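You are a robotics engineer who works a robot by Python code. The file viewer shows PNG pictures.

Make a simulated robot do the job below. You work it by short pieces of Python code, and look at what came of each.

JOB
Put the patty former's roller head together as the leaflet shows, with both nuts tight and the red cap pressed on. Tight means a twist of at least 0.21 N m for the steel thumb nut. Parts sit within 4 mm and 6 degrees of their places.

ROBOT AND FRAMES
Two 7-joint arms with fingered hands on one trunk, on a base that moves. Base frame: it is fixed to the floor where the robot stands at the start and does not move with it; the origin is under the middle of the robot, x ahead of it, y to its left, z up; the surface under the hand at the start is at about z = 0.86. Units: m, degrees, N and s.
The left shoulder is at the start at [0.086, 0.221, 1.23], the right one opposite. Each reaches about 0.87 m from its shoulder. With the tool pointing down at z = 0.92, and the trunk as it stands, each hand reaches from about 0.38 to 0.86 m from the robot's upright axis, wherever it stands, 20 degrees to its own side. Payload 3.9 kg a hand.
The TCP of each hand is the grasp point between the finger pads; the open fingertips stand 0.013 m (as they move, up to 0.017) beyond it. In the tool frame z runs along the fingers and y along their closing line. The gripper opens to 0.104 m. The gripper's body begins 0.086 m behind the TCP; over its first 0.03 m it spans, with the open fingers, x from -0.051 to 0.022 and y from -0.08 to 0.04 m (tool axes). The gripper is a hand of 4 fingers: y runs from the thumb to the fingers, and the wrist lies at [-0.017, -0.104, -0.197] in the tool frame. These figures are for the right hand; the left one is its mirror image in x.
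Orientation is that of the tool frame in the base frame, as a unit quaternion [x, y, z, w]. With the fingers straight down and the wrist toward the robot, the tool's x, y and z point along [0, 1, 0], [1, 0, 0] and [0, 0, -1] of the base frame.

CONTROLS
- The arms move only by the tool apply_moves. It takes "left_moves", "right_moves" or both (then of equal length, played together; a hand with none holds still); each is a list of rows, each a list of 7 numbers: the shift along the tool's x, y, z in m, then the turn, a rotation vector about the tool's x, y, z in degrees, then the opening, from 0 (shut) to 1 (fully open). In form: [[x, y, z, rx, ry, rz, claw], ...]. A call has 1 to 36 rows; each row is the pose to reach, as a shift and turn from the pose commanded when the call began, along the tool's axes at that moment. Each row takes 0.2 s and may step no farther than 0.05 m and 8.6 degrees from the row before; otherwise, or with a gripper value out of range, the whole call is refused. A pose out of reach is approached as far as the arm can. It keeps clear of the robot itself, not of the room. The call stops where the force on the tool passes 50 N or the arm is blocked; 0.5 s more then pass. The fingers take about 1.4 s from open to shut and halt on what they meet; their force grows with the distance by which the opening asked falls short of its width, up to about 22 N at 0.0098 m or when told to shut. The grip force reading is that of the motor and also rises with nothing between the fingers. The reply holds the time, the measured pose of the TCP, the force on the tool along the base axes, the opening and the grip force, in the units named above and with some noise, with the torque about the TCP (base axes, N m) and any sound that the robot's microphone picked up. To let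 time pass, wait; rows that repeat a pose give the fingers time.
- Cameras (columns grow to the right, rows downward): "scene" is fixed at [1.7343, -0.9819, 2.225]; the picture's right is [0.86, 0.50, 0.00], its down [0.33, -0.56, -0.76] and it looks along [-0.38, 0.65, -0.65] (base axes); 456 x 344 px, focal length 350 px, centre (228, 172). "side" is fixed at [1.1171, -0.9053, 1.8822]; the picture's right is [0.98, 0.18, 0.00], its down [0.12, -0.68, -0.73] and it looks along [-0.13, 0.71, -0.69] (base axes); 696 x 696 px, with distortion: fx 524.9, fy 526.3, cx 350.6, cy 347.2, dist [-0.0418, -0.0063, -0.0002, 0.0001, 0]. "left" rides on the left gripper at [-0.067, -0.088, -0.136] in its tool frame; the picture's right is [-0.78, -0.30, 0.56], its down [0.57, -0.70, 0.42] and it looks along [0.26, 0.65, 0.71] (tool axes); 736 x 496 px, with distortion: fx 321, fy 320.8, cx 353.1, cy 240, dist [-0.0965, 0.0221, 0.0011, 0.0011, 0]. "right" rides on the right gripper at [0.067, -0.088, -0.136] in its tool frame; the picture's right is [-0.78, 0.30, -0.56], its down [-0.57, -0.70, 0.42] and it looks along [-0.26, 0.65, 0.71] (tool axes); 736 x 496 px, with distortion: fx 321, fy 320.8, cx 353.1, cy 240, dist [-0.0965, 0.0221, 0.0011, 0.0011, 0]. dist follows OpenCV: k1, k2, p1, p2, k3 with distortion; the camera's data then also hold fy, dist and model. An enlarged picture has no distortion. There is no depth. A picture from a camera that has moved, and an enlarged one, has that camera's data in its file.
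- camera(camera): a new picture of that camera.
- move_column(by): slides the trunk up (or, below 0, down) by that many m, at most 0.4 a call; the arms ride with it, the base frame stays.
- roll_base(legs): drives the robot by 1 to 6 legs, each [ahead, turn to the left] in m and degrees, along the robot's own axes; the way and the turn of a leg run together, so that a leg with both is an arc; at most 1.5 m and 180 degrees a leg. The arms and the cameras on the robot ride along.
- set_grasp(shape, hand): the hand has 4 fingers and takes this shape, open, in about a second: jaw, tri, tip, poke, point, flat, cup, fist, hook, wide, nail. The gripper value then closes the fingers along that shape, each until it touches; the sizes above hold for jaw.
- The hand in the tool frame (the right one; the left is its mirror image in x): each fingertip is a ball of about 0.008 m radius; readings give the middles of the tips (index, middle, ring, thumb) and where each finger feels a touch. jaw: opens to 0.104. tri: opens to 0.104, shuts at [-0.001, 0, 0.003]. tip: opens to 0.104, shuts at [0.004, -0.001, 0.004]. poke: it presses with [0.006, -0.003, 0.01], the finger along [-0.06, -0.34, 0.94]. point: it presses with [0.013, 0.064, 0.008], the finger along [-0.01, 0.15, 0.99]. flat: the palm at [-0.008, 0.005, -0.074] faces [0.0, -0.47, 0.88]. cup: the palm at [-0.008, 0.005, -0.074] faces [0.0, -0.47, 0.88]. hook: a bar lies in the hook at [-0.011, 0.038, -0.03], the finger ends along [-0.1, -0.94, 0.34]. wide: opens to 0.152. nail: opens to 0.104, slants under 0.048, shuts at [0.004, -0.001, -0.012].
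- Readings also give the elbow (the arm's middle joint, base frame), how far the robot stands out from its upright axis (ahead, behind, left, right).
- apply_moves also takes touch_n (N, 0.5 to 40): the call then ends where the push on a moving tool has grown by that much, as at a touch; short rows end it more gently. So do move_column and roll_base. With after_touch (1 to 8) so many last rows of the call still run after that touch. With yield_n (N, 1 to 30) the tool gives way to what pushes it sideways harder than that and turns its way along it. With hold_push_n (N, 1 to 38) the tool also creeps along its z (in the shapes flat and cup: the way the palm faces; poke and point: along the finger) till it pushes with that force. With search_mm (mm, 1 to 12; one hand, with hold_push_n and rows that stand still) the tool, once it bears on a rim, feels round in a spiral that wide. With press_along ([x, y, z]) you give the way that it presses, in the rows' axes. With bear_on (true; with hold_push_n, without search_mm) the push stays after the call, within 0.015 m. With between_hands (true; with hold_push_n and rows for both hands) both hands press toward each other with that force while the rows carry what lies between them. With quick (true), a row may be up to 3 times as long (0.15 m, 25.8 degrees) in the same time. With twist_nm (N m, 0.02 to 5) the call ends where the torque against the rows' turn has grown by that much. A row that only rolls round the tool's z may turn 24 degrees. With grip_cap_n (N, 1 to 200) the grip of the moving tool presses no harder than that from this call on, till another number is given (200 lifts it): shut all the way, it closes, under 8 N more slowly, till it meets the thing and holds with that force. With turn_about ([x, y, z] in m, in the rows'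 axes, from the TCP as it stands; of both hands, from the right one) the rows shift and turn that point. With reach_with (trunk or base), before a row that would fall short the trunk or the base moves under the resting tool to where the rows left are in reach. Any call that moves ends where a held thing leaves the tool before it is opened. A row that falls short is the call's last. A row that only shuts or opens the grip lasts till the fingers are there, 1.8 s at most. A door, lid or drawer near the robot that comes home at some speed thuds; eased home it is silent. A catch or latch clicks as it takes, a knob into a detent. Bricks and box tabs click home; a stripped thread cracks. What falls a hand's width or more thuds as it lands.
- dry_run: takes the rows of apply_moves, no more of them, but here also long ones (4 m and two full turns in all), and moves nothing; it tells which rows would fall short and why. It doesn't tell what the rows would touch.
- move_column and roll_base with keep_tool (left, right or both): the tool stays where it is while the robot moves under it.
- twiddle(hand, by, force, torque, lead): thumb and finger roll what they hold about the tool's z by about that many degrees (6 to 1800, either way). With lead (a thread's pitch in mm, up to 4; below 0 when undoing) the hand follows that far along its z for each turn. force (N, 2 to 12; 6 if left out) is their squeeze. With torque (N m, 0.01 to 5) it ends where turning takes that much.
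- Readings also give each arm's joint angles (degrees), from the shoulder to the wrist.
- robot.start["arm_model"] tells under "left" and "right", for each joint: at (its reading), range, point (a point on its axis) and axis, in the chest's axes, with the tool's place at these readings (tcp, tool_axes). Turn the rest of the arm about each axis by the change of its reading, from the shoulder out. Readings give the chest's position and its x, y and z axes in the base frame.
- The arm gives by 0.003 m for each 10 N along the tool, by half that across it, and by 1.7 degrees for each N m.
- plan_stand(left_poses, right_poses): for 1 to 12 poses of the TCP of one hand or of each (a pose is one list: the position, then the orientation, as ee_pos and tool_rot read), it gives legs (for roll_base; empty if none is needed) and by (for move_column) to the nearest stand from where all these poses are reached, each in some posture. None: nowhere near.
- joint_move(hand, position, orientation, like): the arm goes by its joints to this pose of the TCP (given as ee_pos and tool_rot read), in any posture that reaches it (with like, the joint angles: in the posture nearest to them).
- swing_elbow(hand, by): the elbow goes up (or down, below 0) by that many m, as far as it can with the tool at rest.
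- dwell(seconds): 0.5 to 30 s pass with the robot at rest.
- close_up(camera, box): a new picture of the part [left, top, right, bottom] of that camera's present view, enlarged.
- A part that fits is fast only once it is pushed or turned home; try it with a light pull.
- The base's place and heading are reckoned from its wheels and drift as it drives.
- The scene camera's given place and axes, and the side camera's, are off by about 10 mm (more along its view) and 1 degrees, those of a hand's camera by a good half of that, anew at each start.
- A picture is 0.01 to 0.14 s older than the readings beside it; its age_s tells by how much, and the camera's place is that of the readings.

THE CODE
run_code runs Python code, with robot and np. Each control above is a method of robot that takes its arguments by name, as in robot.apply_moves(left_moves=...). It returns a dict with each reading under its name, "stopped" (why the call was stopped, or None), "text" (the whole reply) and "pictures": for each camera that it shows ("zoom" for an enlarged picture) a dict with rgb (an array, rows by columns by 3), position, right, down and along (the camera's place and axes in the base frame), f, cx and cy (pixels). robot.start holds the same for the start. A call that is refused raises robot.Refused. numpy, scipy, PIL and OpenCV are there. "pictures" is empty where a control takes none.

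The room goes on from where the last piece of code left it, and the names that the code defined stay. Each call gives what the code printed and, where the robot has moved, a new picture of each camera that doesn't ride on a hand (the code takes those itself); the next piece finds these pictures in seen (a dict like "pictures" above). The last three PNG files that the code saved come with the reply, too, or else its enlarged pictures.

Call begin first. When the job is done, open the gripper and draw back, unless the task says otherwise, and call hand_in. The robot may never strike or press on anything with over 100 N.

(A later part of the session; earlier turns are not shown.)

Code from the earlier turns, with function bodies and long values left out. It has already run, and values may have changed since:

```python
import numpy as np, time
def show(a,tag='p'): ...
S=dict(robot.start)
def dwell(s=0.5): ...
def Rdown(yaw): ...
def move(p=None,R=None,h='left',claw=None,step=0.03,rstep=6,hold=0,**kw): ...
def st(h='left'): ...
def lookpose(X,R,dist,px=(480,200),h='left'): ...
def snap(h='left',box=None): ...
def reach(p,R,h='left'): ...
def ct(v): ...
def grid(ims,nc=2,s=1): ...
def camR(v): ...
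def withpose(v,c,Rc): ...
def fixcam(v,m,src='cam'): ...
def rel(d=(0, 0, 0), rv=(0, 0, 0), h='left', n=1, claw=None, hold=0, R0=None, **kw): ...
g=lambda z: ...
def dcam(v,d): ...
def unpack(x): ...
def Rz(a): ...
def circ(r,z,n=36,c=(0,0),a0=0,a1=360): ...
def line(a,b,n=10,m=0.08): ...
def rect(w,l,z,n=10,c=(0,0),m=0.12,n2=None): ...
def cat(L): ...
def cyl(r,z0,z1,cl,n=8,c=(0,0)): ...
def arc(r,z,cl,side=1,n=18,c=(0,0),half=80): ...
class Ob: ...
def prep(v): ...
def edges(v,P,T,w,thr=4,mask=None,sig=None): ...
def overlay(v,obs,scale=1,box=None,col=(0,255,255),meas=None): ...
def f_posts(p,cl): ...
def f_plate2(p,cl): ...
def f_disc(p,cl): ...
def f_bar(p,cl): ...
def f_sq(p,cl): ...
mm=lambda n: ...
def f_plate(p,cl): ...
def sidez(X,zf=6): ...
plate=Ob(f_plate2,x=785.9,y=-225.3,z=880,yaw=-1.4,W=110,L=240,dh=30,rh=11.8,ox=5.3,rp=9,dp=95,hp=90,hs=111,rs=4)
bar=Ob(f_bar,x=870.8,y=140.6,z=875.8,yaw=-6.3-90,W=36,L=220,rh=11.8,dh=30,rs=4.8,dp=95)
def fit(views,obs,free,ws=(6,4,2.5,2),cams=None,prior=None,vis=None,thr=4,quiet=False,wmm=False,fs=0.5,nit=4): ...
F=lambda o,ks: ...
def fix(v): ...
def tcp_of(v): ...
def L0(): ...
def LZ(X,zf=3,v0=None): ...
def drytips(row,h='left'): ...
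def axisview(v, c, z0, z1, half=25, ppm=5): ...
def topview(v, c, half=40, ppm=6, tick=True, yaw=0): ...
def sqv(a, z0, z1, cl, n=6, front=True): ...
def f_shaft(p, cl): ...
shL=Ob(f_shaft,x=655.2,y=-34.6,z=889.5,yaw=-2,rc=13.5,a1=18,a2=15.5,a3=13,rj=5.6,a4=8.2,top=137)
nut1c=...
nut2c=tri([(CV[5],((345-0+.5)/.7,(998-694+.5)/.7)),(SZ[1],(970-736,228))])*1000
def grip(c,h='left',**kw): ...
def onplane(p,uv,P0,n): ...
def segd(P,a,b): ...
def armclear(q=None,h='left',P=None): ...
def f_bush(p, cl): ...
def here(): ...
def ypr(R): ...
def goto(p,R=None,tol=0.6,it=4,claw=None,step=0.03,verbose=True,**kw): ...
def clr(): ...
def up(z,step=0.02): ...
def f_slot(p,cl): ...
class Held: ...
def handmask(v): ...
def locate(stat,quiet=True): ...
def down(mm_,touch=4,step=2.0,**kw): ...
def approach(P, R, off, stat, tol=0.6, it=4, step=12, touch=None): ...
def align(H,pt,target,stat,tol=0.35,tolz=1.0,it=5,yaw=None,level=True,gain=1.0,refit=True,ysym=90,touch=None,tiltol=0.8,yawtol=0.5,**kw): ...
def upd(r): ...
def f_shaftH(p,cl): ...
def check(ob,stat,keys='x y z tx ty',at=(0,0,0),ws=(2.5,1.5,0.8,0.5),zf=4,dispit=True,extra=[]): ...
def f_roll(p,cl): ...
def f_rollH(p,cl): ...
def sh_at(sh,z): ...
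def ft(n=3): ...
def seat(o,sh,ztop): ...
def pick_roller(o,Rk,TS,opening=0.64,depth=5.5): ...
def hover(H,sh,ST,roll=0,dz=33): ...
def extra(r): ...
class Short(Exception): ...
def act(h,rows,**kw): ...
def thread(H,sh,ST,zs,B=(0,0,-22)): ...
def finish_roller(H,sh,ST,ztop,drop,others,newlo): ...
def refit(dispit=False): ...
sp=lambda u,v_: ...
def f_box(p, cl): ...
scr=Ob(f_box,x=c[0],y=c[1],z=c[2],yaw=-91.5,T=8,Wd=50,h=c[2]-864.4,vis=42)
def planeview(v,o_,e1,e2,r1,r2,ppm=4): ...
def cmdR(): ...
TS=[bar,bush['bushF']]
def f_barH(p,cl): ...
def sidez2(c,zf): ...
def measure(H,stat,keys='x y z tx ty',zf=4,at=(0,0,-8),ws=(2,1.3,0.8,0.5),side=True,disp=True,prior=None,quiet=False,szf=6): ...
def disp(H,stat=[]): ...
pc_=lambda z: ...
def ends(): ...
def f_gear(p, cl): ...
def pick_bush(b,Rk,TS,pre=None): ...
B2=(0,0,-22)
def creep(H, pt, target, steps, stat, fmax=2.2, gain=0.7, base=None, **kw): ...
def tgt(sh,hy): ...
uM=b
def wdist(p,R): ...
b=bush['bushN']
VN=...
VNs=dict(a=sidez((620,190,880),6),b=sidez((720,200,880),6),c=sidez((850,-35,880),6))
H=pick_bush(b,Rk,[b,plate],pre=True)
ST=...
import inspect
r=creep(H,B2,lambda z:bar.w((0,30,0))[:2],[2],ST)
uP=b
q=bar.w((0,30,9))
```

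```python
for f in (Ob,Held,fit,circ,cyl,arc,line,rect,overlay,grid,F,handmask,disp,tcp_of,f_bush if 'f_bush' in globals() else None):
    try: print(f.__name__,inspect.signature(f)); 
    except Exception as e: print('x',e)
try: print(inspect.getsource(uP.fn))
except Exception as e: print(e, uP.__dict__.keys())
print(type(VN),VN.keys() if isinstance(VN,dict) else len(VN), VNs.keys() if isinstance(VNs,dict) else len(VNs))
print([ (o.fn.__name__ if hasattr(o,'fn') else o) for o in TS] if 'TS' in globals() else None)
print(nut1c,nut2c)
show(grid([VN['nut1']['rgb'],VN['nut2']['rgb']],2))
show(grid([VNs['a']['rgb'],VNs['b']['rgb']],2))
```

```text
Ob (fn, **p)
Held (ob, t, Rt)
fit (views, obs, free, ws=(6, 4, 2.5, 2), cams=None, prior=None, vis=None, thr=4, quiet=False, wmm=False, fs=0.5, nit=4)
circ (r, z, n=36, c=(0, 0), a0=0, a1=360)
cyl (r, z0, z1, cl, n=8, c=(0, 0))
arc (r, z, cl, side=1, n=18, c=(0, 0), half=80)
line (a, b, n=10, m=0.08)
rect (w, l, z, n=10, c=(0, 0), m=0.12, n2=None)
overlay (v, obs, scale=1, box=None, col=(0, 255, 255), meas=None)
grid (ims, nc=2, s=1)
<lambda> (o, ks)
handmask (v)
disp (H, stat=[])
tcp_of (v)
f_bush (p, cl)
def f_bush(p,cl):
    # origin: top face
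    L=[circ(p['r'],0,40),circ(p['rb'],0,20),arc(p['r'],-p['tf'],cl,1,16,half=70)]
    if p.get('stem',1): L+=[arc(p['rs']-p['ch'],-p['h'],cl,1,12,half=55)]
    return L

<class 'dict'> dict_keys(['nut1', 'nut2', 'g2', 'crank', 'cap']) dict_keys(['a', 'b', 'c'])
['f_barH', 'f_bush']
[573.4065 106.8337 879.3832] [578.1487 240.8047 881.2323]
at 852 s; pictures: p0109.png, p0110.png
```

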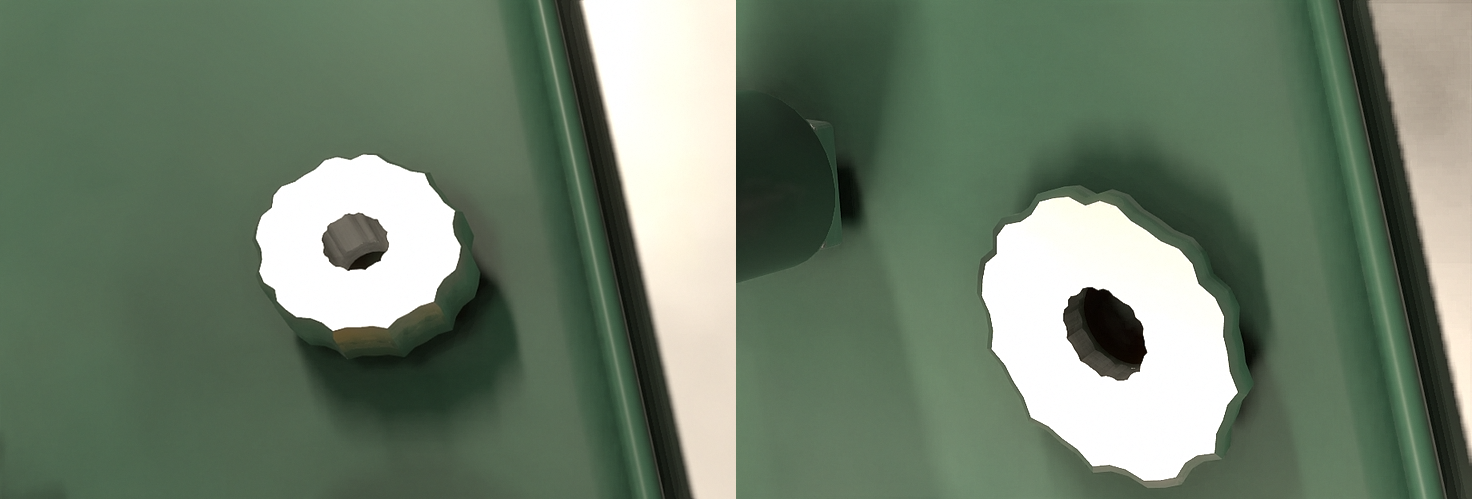

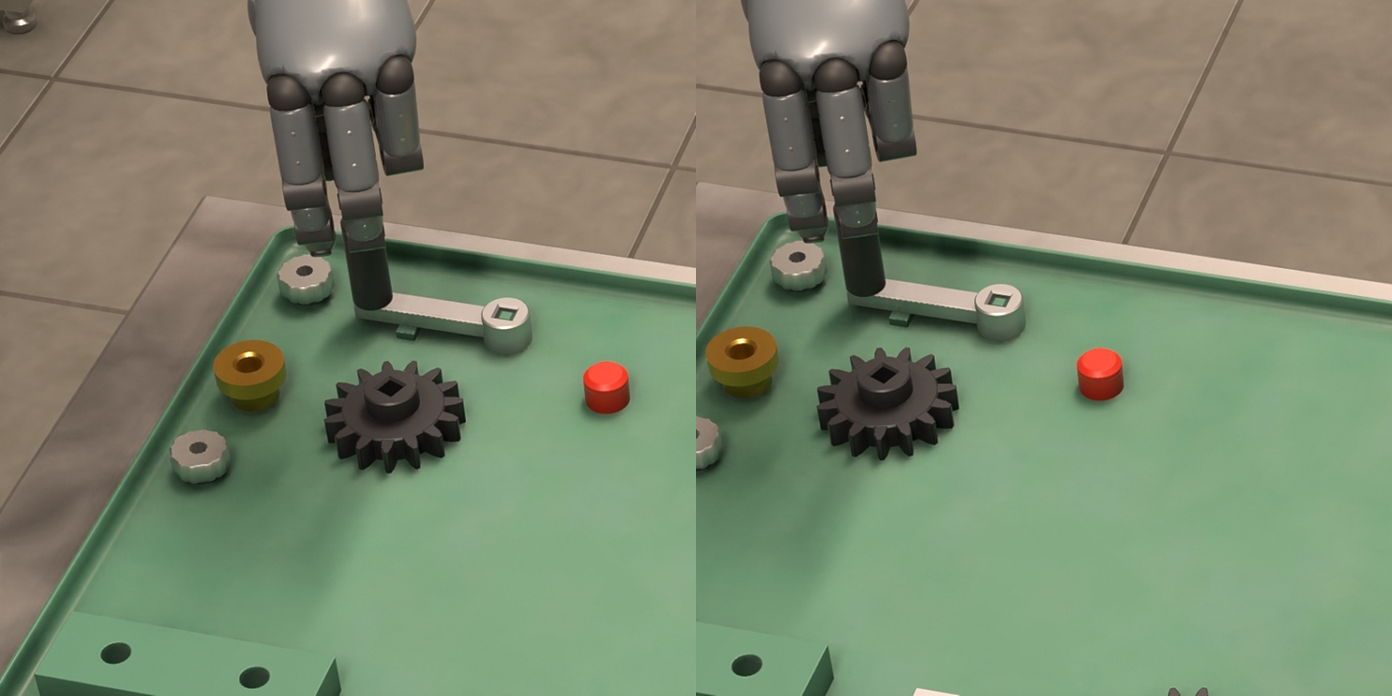

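```python
c1=np.array([573.4,106.8,880.5]);c2=np.array([578.1,240.8,880.5])
show(grid([topview(VN['nut1'],c1,20,14),topview(VN['nut2'],c2,20,14)],2))
show(grid([topview(VNs['a'],c1,20,14),topview(VNs['a'],c2,20,14)],2))
print(VN['nut1']['position'],VN['nut2']['position'])
```

```text
[0.537  0.2132 1.133 ] [0.537  0.2132 1.133 ]
at 852 s; pictures: p0111.png, p0112.png
```

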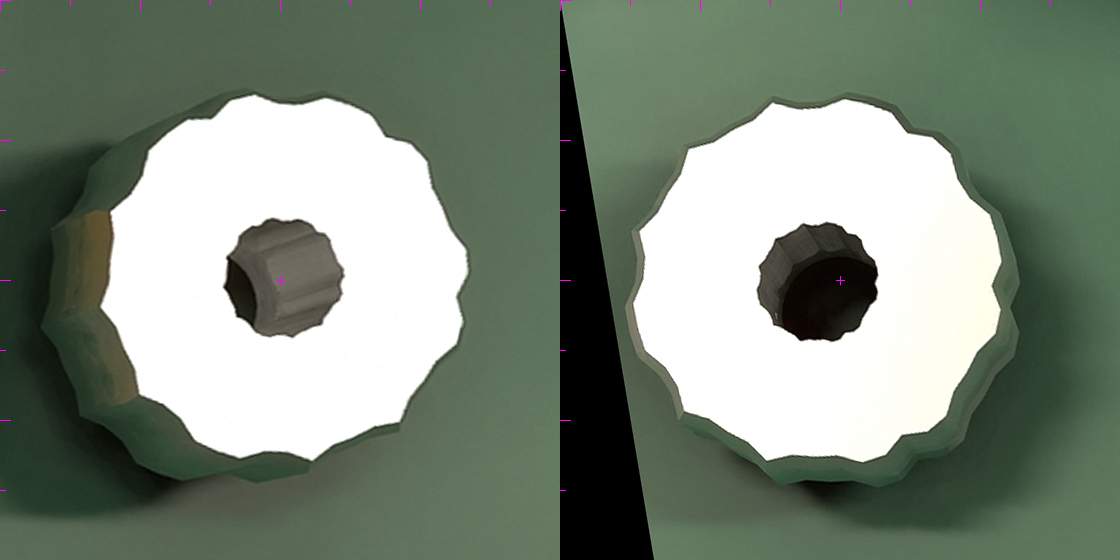

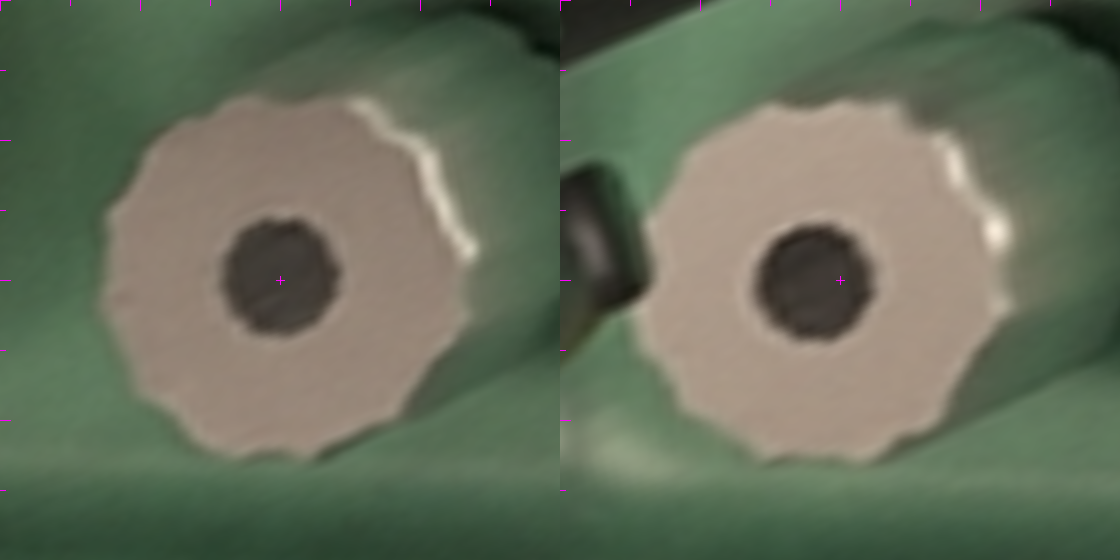

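```python
from scipy import ndimage as ndi
def outline(v,c,half=20,ppm=14):
    im=topview(v,c,half,ppm,tick=False).astype(float);g=im[...,0];m=g>185
    lab,n=ndi.label(m);k=np.argmax(ndi.sum(m,lab,range(1,n+1)))+1;m=lab==k;mf=ndi.binary_fill_holes(m);hole=mf&~m
    cy,cx=ndi.center_of_mass(hole);cy2,cx2=ndi.center_of_mass(mf)
    C=np.array(c)+np.array([-((cy+0.5)/ppm-half),-((cx+0.5)/ppm-half),0])
    th=np.radians(np.arange(0,360,1.));rs=np.arange(11,15,0.02);R_=[]
    for a in th:
        vals=ndi.map_coordinates(g,[cy-rs*np.cos(a)*ppm,cx-rs*np.sin(a)*ppm],order=1);R_.append(rs[np.argmax(vals<185)])
    return C,np.array(R_),np.sqrt(hole.sum()/np.pi)/ppm,((cy2-cy)/ppm,(cx2-cx)/ppm)
C1,R1,rb1,o1=outline(VN['nut1'],c1);C2,R2,rb2,o2=outline(VN['nut2'],c2)
print(C1,rb1,o1,R1.mean(),R1.min(),R1.max());print(C2,rb2,o2,R2.mean(),R2.min(),R2.max())
cc=[np.sum((np.roll(R1,k)-R1.mean())*(R2-R2.mean())) for k in range(360)];k2=int(np.argmax(cc));print(k2,np.std(np.roll(R1,k2)-R2))
print(np.abs(np.fft.rfft(R1))[:30].round(0))
NR=ndi.gaussian_filter1d((R1+np.roll(R2,-k2))/2,1,mode='wrap');NR-=0.06
def f_nut(p,cl):
    a=np.arange(0,360,4);th=np.radians(a);P=np.c_[NR[a]*np.cos(th),NR[a]*np.sin(th),0*th]
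    a1=(a+1)%360;a0=(a-1)%360
    T=np.c_[NR[a1]*np.cos(np.radians(a1))-NR[a0]*np.cos(np.radians(a0)),NR[a1]*np.sin(np.radians(a1))-NR[a0]*np.sin(np.radians(a0)),0*th];T/=np.linalg.norm(T,axis=1)[:,None]
    return [(P,T),circ(p['rb'],0,24)]
n1=Ob(f_nut,x=C1[0],y=C1[1],z=880.5,yaw=0,rb=4.2);n2=Ob(f_nut,x=C2[0],y=C2[1],z=880.5,yaw=k2,rb=4.2)
fit([VN['nut1'],VNs['a']],[n1],F(n1,'x y z yaw rb'),ws=(1,0.6,0.4),wmm=True,fs=0.7)
fit([VN['nut2'],VNs['a']],[n2],F(n2,'x y z yaw rb'),ws=(1,0.6,0.4),wmm=True,fs=0.7)
g2=Ob(f_gear,x=653.5,y=155.8,z=887.3,yaw=66,rh=12.5,a=11.4,rr=23.5,hh=10,w1=2.9,w2=1.0)
show(grid([overlay(VN['g2'],[g2]),overlay(VNs['a'],[g2,n1,n2],2,(130,240,498,489))],2))
show(topview(VN['g2'],(653.5,155.8,877.3),38,10,yaw=66))
```

```text
[573.5773 106.5604 880.5   ] 4.223354334709927 (np.float64(-0.0650393943017694), np.float64(0.027425278929643224)) 12.75477777777774 12.339999999999971 13.259999999999952
[577.9227 242.3689 880.5   ] 4.241389001197464 (np.float64(-0.02617453924074198), np.float64(0.05538350516320228)) 12.777166666666629 12.359999999999971 13.299999999999951
305 0.024263916714351016
[4592.   13.   15.   20.   15.   17.   23.    9.    6.    3.    8.    6.   58.    6.    7.    3.    4.    7.   15.   10.    8.   10.    7.    8.    5.    7.
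    5.    6.    4.    4.]
x=573.55(0.02) y=106.65(0.02) z=880.71(0.04) yaw=-0.04(0.19) rb=4.18(0.03)
  med px 0.28 [(0, 110, 114), (1, 109, 114)]
x=577.90(0.02) y=242.37(0.02) z=880.76(0.06) yaw=305.04(0.16) rb=4.14(0.02)
  med px 0.41 [(0, 101, 114), (1, 97, 114)]
at 852 s; pictures: p0113.png, p0114.png
```

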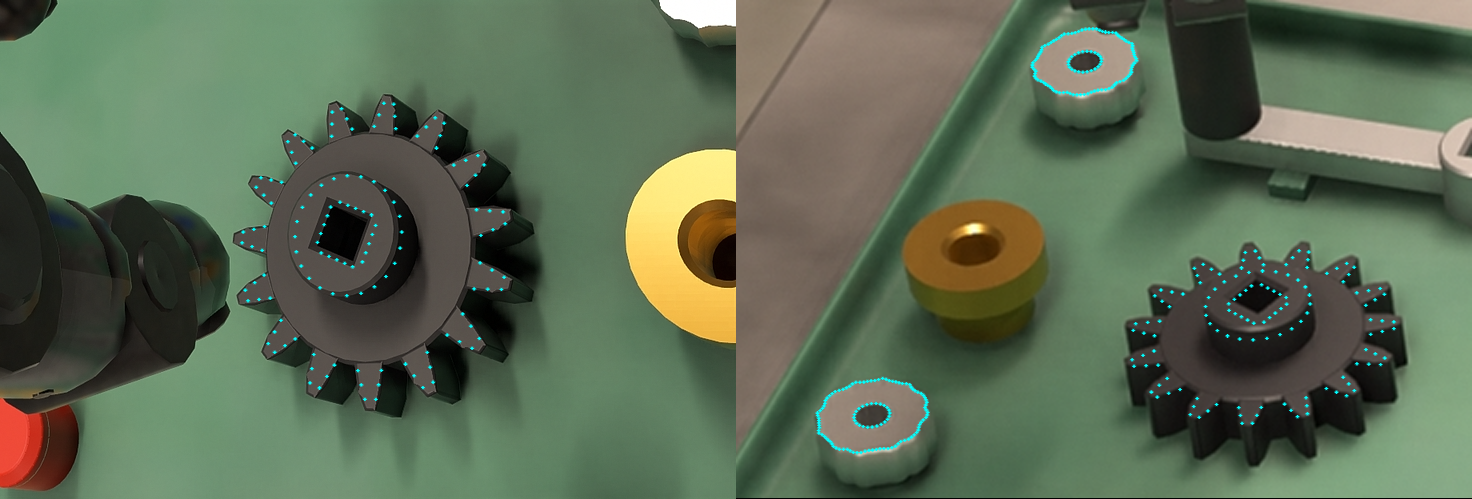

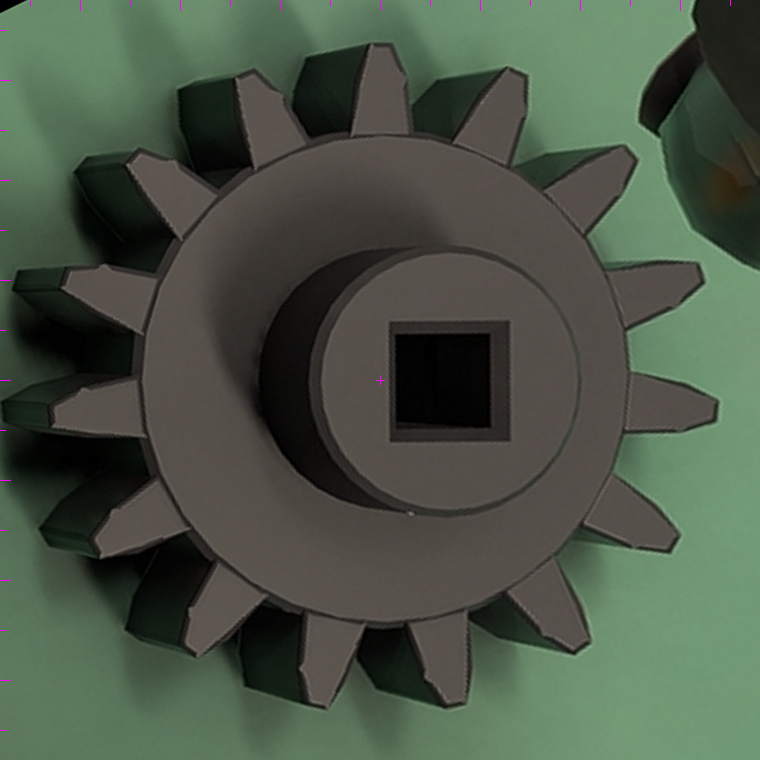

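```python
def f_gear(p,cl):
    # origin: top of the hub; a tooth points along +x
    L=[circ(p['rh'],0,28),rect(p['a'],p['a'],0,5,m=0.15)]
    Ps=[];Ts=[]
    for k in range(15):
        R=Rz(24*k)
        for s_ in (1,-1):
            P,T=line((25,s_*p['w1'],-p['hh']),(29.5,s_*p['w2'],-p['hh']),2,0.15);Ps.append(P@R.T);Ts.append(T@R.T)
        P,T=line((p['rt'],-0.4,-p['hh']),(p['rt'],0.4,-p['hh']),2,0.1);Ps.append(P@R.T);Ts.append(T@R.T)
    return L+[(np.vstack(Ps),np.vstack(Ts))]
g2=Ob(f_gear,x=653.7,y=155.5,z=888.6,yaw=66,rh=12.5,a=11.4,hh=10,w1=2.9,w2=2.2,rt=33)
fit([VN['g2'],VNs['a'],VNs['b']],[g2],F(g2,'x y z yaw hh'),ws=(1.5,1,0.6),wmm=True,fs=0.7)
fit([VN['g2'],VNs['a'],VNs['b']],[g2],F(g2,'x y z yaw hh rh a w1 w2 rt'),ws=(0.8,0.5,0.4),wmm=True,fs=0.7)
show(grid([overlay(VN['g2'],[g2]),overlay(VNs['a'],[g2,n1,n2],2,(130,240,498,489))],2))
for yw in (-70,-82,-90,-100):
    print(yw,wdist(np.array([0.5736,0.1066,0.879]),Rdown(yw)),wdist(np.array([0.5736,0.1066,0.93]),Rdown(yw)),wdist(np.array([0.5736,0.1066,0.97]),Rdown(yw)))
```

```text
x=653.51(0.03) y=155.96(0.02) z=889.65(0.08) yaw=66.46(0.05) hh=11.07(0.09)
  med px 0.59 [(0, 86, 138), (1, 97, 138), (2, 96, 138)]
x=653.51(0.02) y=155.98(0.02) z=890.56(0.05) yaw=66.44(0.05) hh=12.04(0.06) rh=12.14(0.03) a=11.45(0.07) w1=3.01(0.04) w2=2.41(0.04) rt=33.34(0.03)
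  med px 0.24 [(0, 129, 138), (1, 125, 138), (2, 122, 138)]
-70 0.3698756634629094 0.33745338259102886 0.31548049927392874
-82 0.3858915754639547 0.3549353279317981 0.33411412273960095
-90 0.3962822372066883 0.36620539390557594 0.34606292856291043
-100 0.4086390753225624 0.37954271548862434 0.36014696011556013
at 852 s; pictures: p0115.png
```

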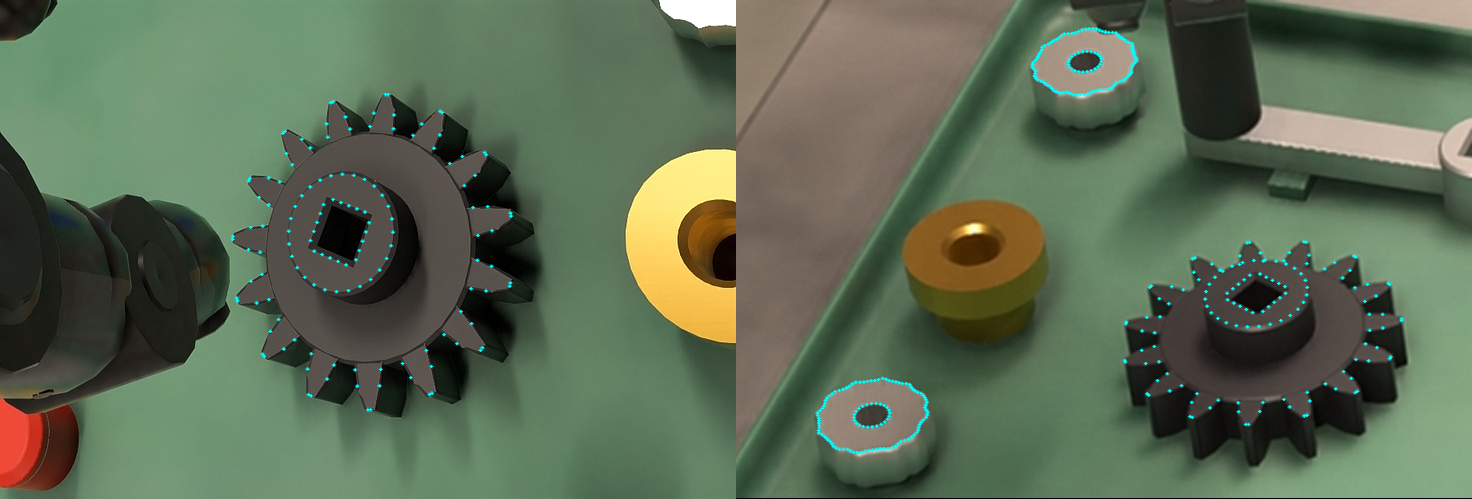

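```python
move(np.array([0.786,-0.19,1.10]),Rdown(-2))
move(np.array([0.77,-0.02,1.09]),Rdown(-20))
move(np.array([0.70,0.11,1.02]),Rdown(-55))
move(np.array([0.60,0.11,0.96]),Rdown(-82))
move(np.array([0.574,0.107,0.925]),Rdown(-82));grip(0.32);dwell();st()
print(S['left_elbow'] if 'left_elbow' in S else [k for k in S if 'elbow' in k])
TS=[g2,n1,n2]
v=locate(TS,quiet=False);print(tcp_of(v)[0],ypr(tcp_of(v)[1]),v['tips'])
show(grid([overlay(v,TS),overlay(sidez(n1.w((0,0,10))),TS,1.4,(85,170,610,525))],2))
```

```text
left p [0.573  0.1064 0.924 ] ypr [-81.98   0.01  -0.11] F [0.6, -0.3, -0.5] T [0.01, -0.01, 0.01] w 0.0334 g 0.0 q [50.4, 101.2, -90.6, 133.9, 106.1, -19.9, -51.3]
[0.3966, 0.3859, 1.3741]

  cam 0 [ 0.21  0.03 -0.19  0.01 -0.01  0.  ]
  med px 0.15 [(0, 113, 138), (0, 67, 114)]
[573.1822 106.8115 924.663 ] [-81.8557   0.0044  -0.1779] [[-0.0084  0.025   0.0041]
 [ 0.0111  0.0234  0.0035]
 [ 0.0298 -0.0075 -0.054 ]
 [ 0.0007 -0.025   0.0032]]
at 860 s; pictures: scene, side, p0116.png
```

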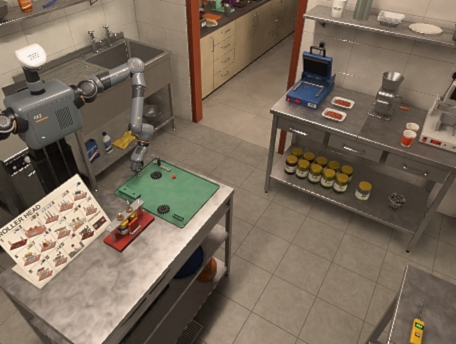

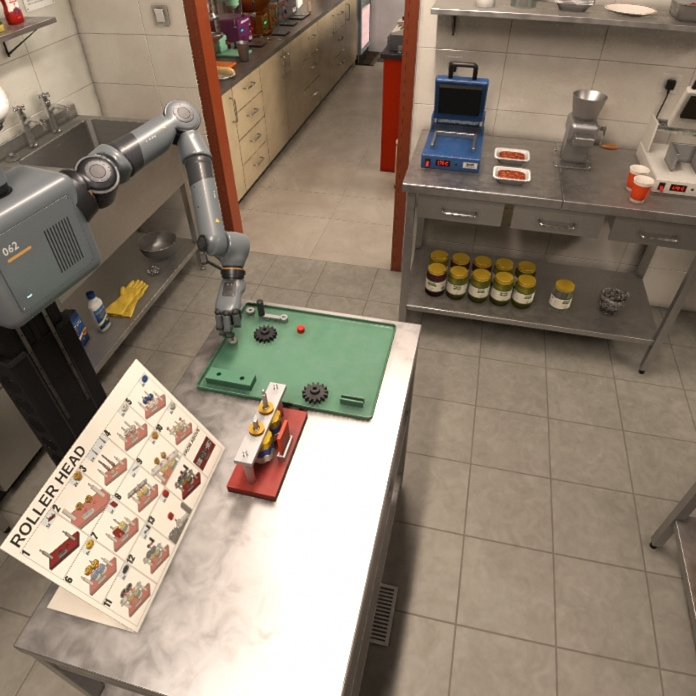

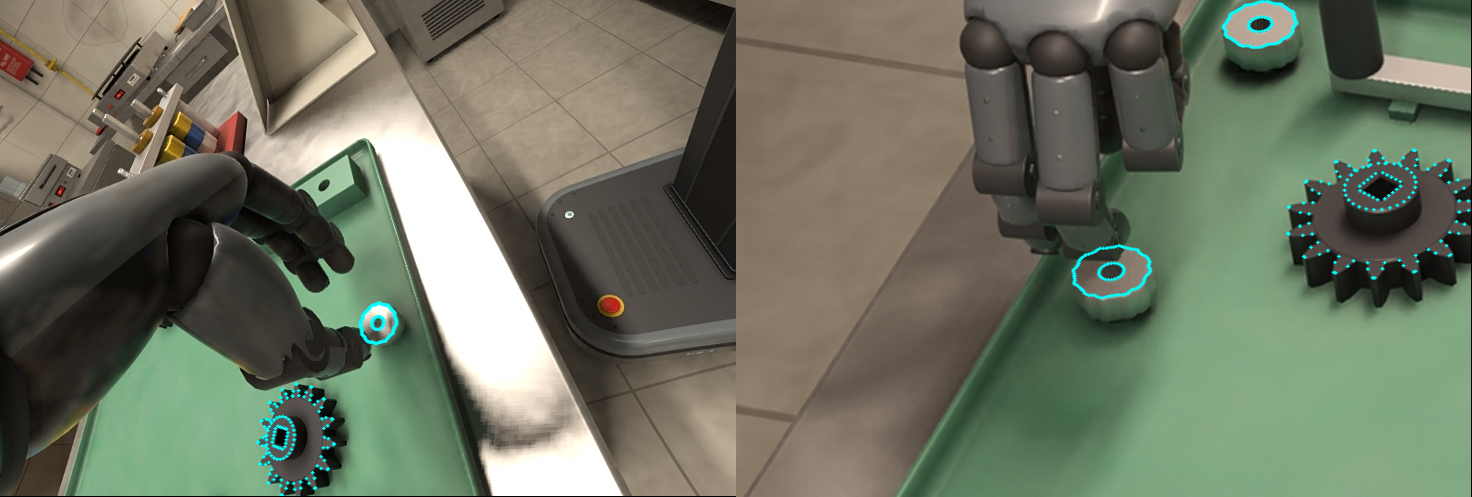

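```python
Rk=Rdown(-82);off=(1.2,1.0,3.6)
approach(n1.w((0,0,12)),Rk,off,TS,tol=1.0,it=2)
t,Rt=approach(n1.w((0,0,-4.3)),Rk,off,TS,tol=0.7,touch=3.5,step=6)
H=Held(n1,t,Rt);print(H.d)
v=locate(TS);show(grid([overlay(LZ(n1.w((0,0,0)),3,v),[n1]),overlay(sidez(n1.w((0,0,10))),TS,1.4,(85,170,610,525))],2))
if abs(H.d[2]+0.7)<1.5 and np.linalg.norm(H.d[:2])<3.5:
    grip(0.0,grip_cap_n=8);dwell();print(S['left_gripper_width'],S['left_grasp_force'],S.get('left_touch'))
    rel((0,0,0.02),n=3);dwell();st()
    measure(H,[g2],keys='x y z tx ty yaw',at=(0,0,-3));print(H.d,n1.p)
```

```text
approach err [-0.23  0.23 -0.91] [-81.9   0.   -0.2] F [-0.1, 0.23, 0.0] n 2
approach err [-0.54  0.21 -0.33] [-81.9  -0.   -0.2] F [-0.15, -0.42, -0.43] n 3
[ 0.6939  0.7155 -0.3754]
0.0215 5.4 [[-0.0063, 0.0111, 0.0035], [0.0062, 0.011, 0.0034], None, [-0.0008, -0.014, 0.0032]]
left p [0.5732 0.1055 0.9005] ypr [-81.98   0.01  -0.11] F [0.0, 1.3, -0.3] T [-0.01, -0.02, 0.0] w 0.0198 g 6.3 q [52.1, 97.3, -95.6, 130.6, 104.6, -17.0, -51.8]
x=573.93(0.05) y=107.54(0.05) z=900.29(0.07) tx=-0.33(0.25) ty=-0.08(0.22) yaw=0.80(0.33)
  med px 0.28 [(0, 80, 114), (1, 39, 114)]
    (moved in hand: mm [-0.5 -1.1  0.1] deg [-0.4  0.  -0.8] )
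[ 0.2022 -0.3693 -0.2701] {'yaw': 0.8023349712150621, 'tx': -0.3309550889759981, 'ty': -0.07575693912791923, 'x': 573.9341855307309, 'y': 107.54012407603355, 'z': 900.2880620909419, 'rb': 4.180055238226052}
at 869 s; pictures: scene, side, p0117.png, p0118.png
```

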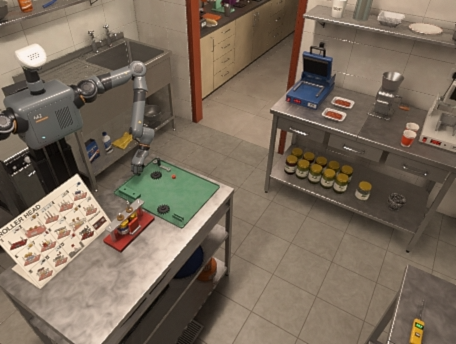

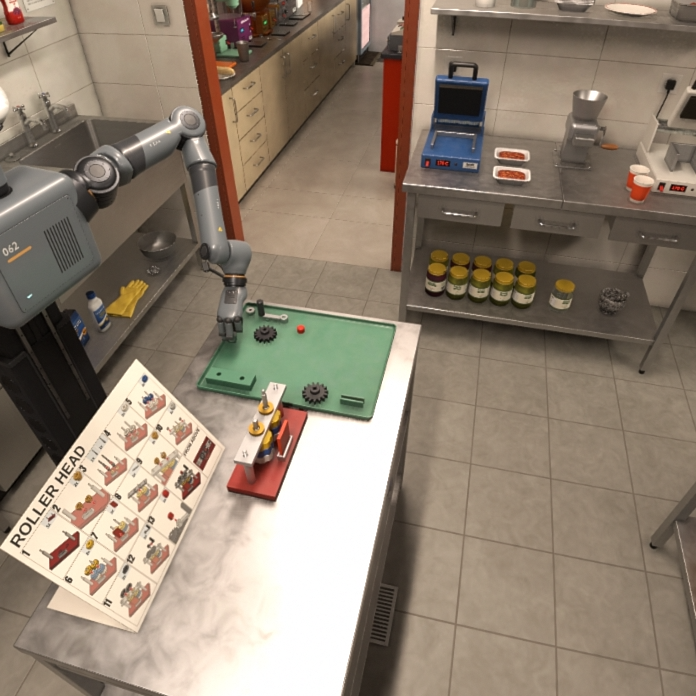

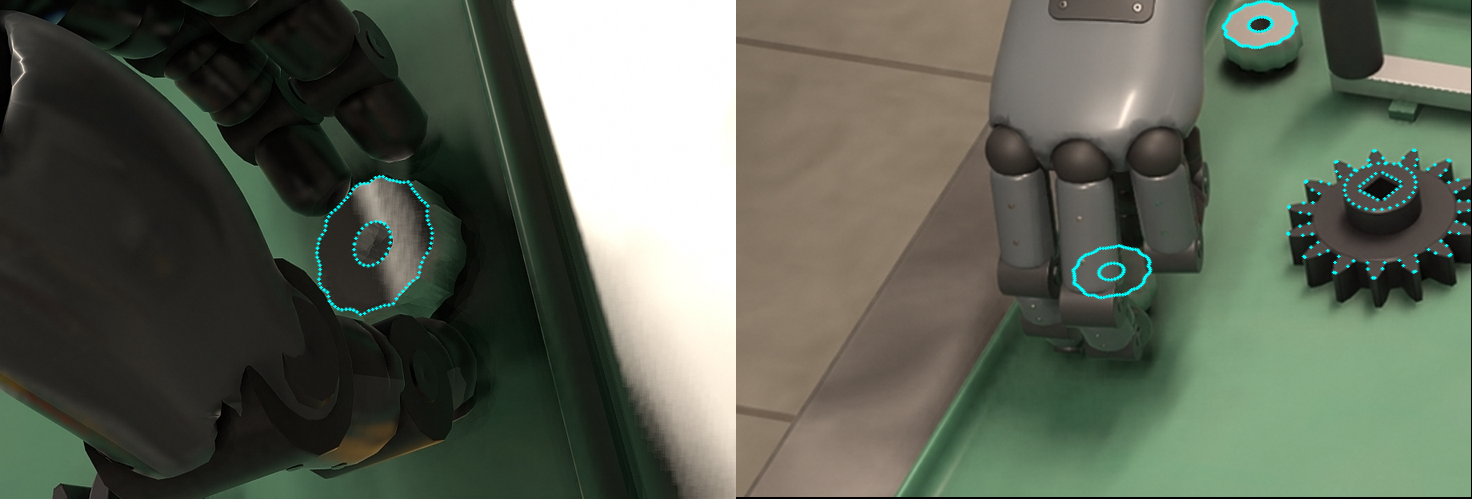

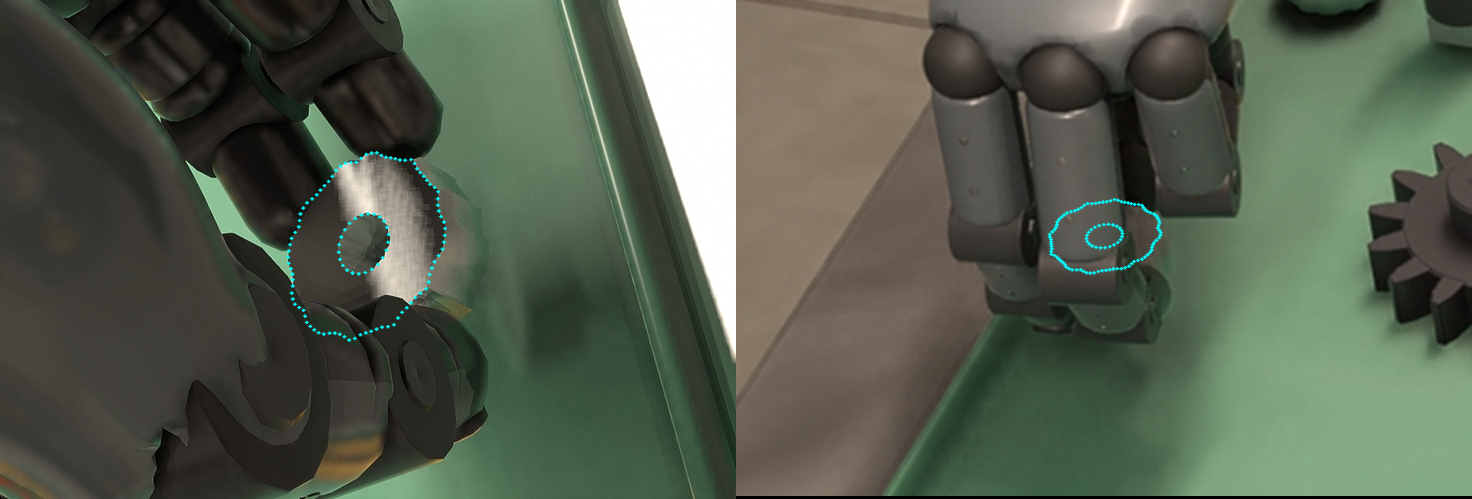

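```python
move(np.array([0.60,0.11,0.96]),Rdown(-82))
move(np.array([0.70,0.11,1.02]),Rdown(-55))
move(np.array([0.77,-0.02,1.07]),Rdown(-20))
sP=plate.w((0,95,0));sM=plate.w((0,-95,0));print(sP,sM)
move(np.array([sP[0]/1000,sP[1]/1000+0.0,1.045]),Rdown(5));dwell();st()
ST=[plate,bar,scr,uM,uP]
measure(H,ST,keys='x y z tx ty yaw',at=(0,0,-12))
print(plate.p)
c=np.r_[sP[:2],990];v=H.v
show(grid([axisview(LZ(c,5,v),c,970,1035,25,9),axisview(sidez(c),c,970,1035,25,9)],2))
```

```text
[ 788.7093 -130.5674  882.4076] [ 783.4565 -320.4948  882.4076]
left p [ 0.7907 -0.1313  1.0411] ypr [ 4.87 -0.24 -0.09] F [-0.3, 0.3, 0.0] T [0.03, 0.01, 0.01] w 0.0179 g 5.6 q [72.0, 48.9, -82.9, 106.7, 41.3, -78.0, 98.5]
x=789.64(0.04) y=-129.53(0.05) z=1039.49(0.06) tx=1.77(0.25) ty=0.71(0.26) yaw=87.70(0.38)
  med px 0.66 [(0, 54, 114), (1, 80, 114)]
    (moved in hand: mm [0.4 0.4 1. ] deg [ 1.3  1.7 -0. ] )
{'yaw': -1.5841916205921642, 'tx': 0.0, 'ty': 0.0, 'x': 786.0828974456164, 'y': -225.5310827886782, 'z': 882.4076003745246, 'W': 111.79935556326932, 'L': 239.75771687227353, 'dh': 30.006099876829563, 'rh': 12.25972616761477, 'ox': 5.945982387737999, 'rp': 8.91327400956928, 'dp': 94.98137579295573, 'hp': 90, 'hs': 111, 'rs': 3.947804431677645}
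at 876 s; pictures: scene, side, p0119.png, p0120.png
```

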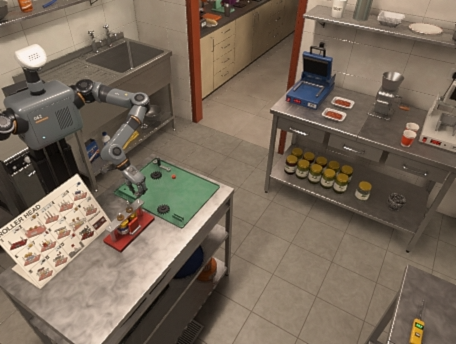

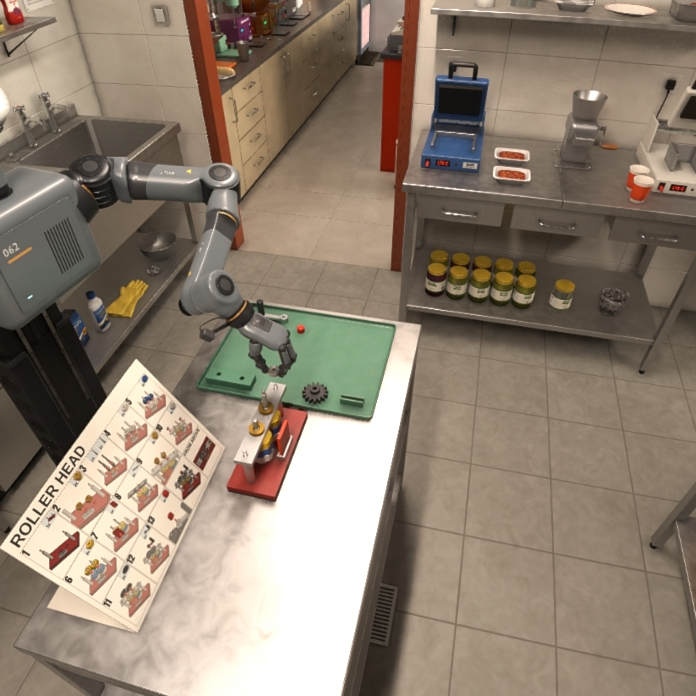

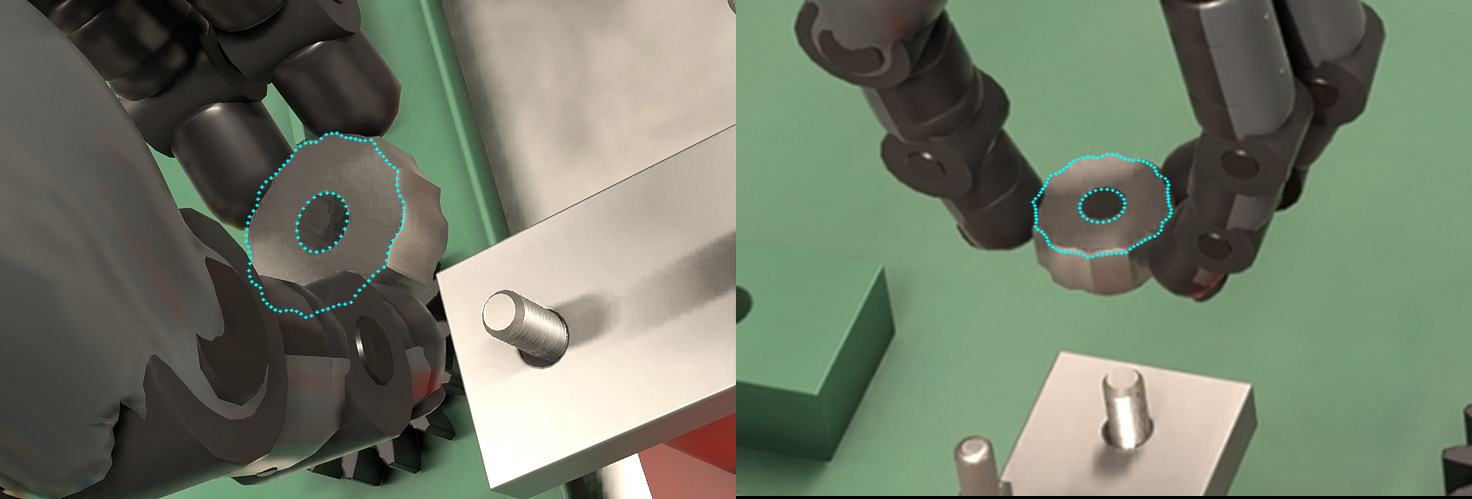

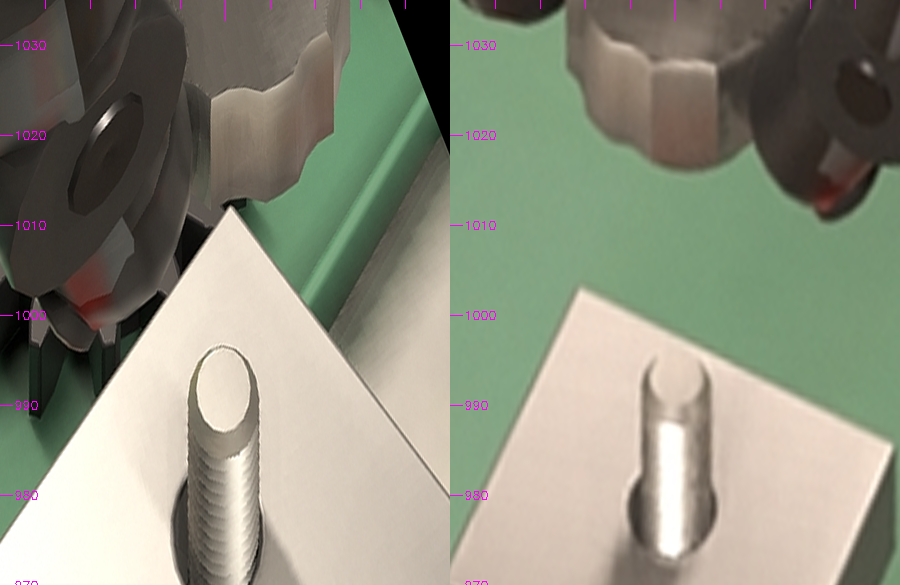

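```python
def f_stud(p,cl): return [circ(p['rt'],0,16),cyl(p['r'],-3,-12,cl,6)]
stP=Ob(f_stud,x=sP[0],y=sP[1],z=992,rt=3.0,r=3.95)
vs=[LZ(c,5,v),sidez(c)]
fit(vs,[stP],F(stP,'x y z rt r'),ws=(1,0.6,0.4),wmm=True,fs=0.7)
show(grid([overlay(vs[0],[stP]),overlay(vs[1],[stP],2.8,(216,260,479,438))],2))
NB=(0,0,-16)
KW=dict(keys='x y z tx ty yaw',at=(0,0,-12))
e=align(H,NB,stP.w((0,0,3)),ST,tol=0.35,tolz=0.8,it=5,gain=0.9,tiltol=1.0,**KW)
st();print(S.get('left_touch'),H.d);disp(H,[stP])
```

```text
x=788.68(0.06) y=-130.31(0.06) z=991.63(0.13) rt=2.96(0.03) r=3.97(0.03)
  med px 0.15 [(0, 26, 28), (1, 17, 28)]
  0 err [ -0.66  -1.18 -29.06] rot [-1.83 -0.64  0.  ] F [0.21, -0.01, -0.4]
  1 err [-1.58  0.07 -1.98] rot [0.18 0.19 0.  ] F [0.35, 0.4, -0.13]
  2 err [-0.54 -0.26 -0.47] rot [0.14 0.06 0.  ] F [-0.12, 0.12, -0.6]
    (moved in hand: mm [ 0.1  0.2 -0.3] deg [ 0.8 -1.   0.4] )
  3 err [ 0.65 -0.44 -0.4 ] rot [ 1.17 -0.6   0.  ] F [0.0, 0.41, -0.95]
  4 err [-0.22 -0.62 -1.37] rot [-0.54 -0.29  0.  ] F [-0.21, 0.11, -0.66]
    (moved in hand: mm [-0.2 -0.2 -0.2] deg [-0.  -1.1 -0.3] )
  5 err [-0.02  1.08 -0.1 ] rot [ 0.54 -0.22  0.  ] F [-0.34, -0.36, -0.54]
left p [ 0.7905 -0.1318  1.0121] ypr [ 4.79 -1.18 -0.94] F [0.1, 0.2, -0.8] T [0.02, -0.02, -0.02] w 0.0198 g 5.7 q [69.0, 47.3, -84.5, 105.0, 36.3, -75.9, 100.8]
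[[-0.0057, 0.0119, 0.0034], [0.0078, 0.0116, 0.0044], None, [-0.0001, -0.0144, 0.0033]] [0.5697 0.     0.1967]
at 881 s; pictures: scene, side, p0121.png, p0122.png
```

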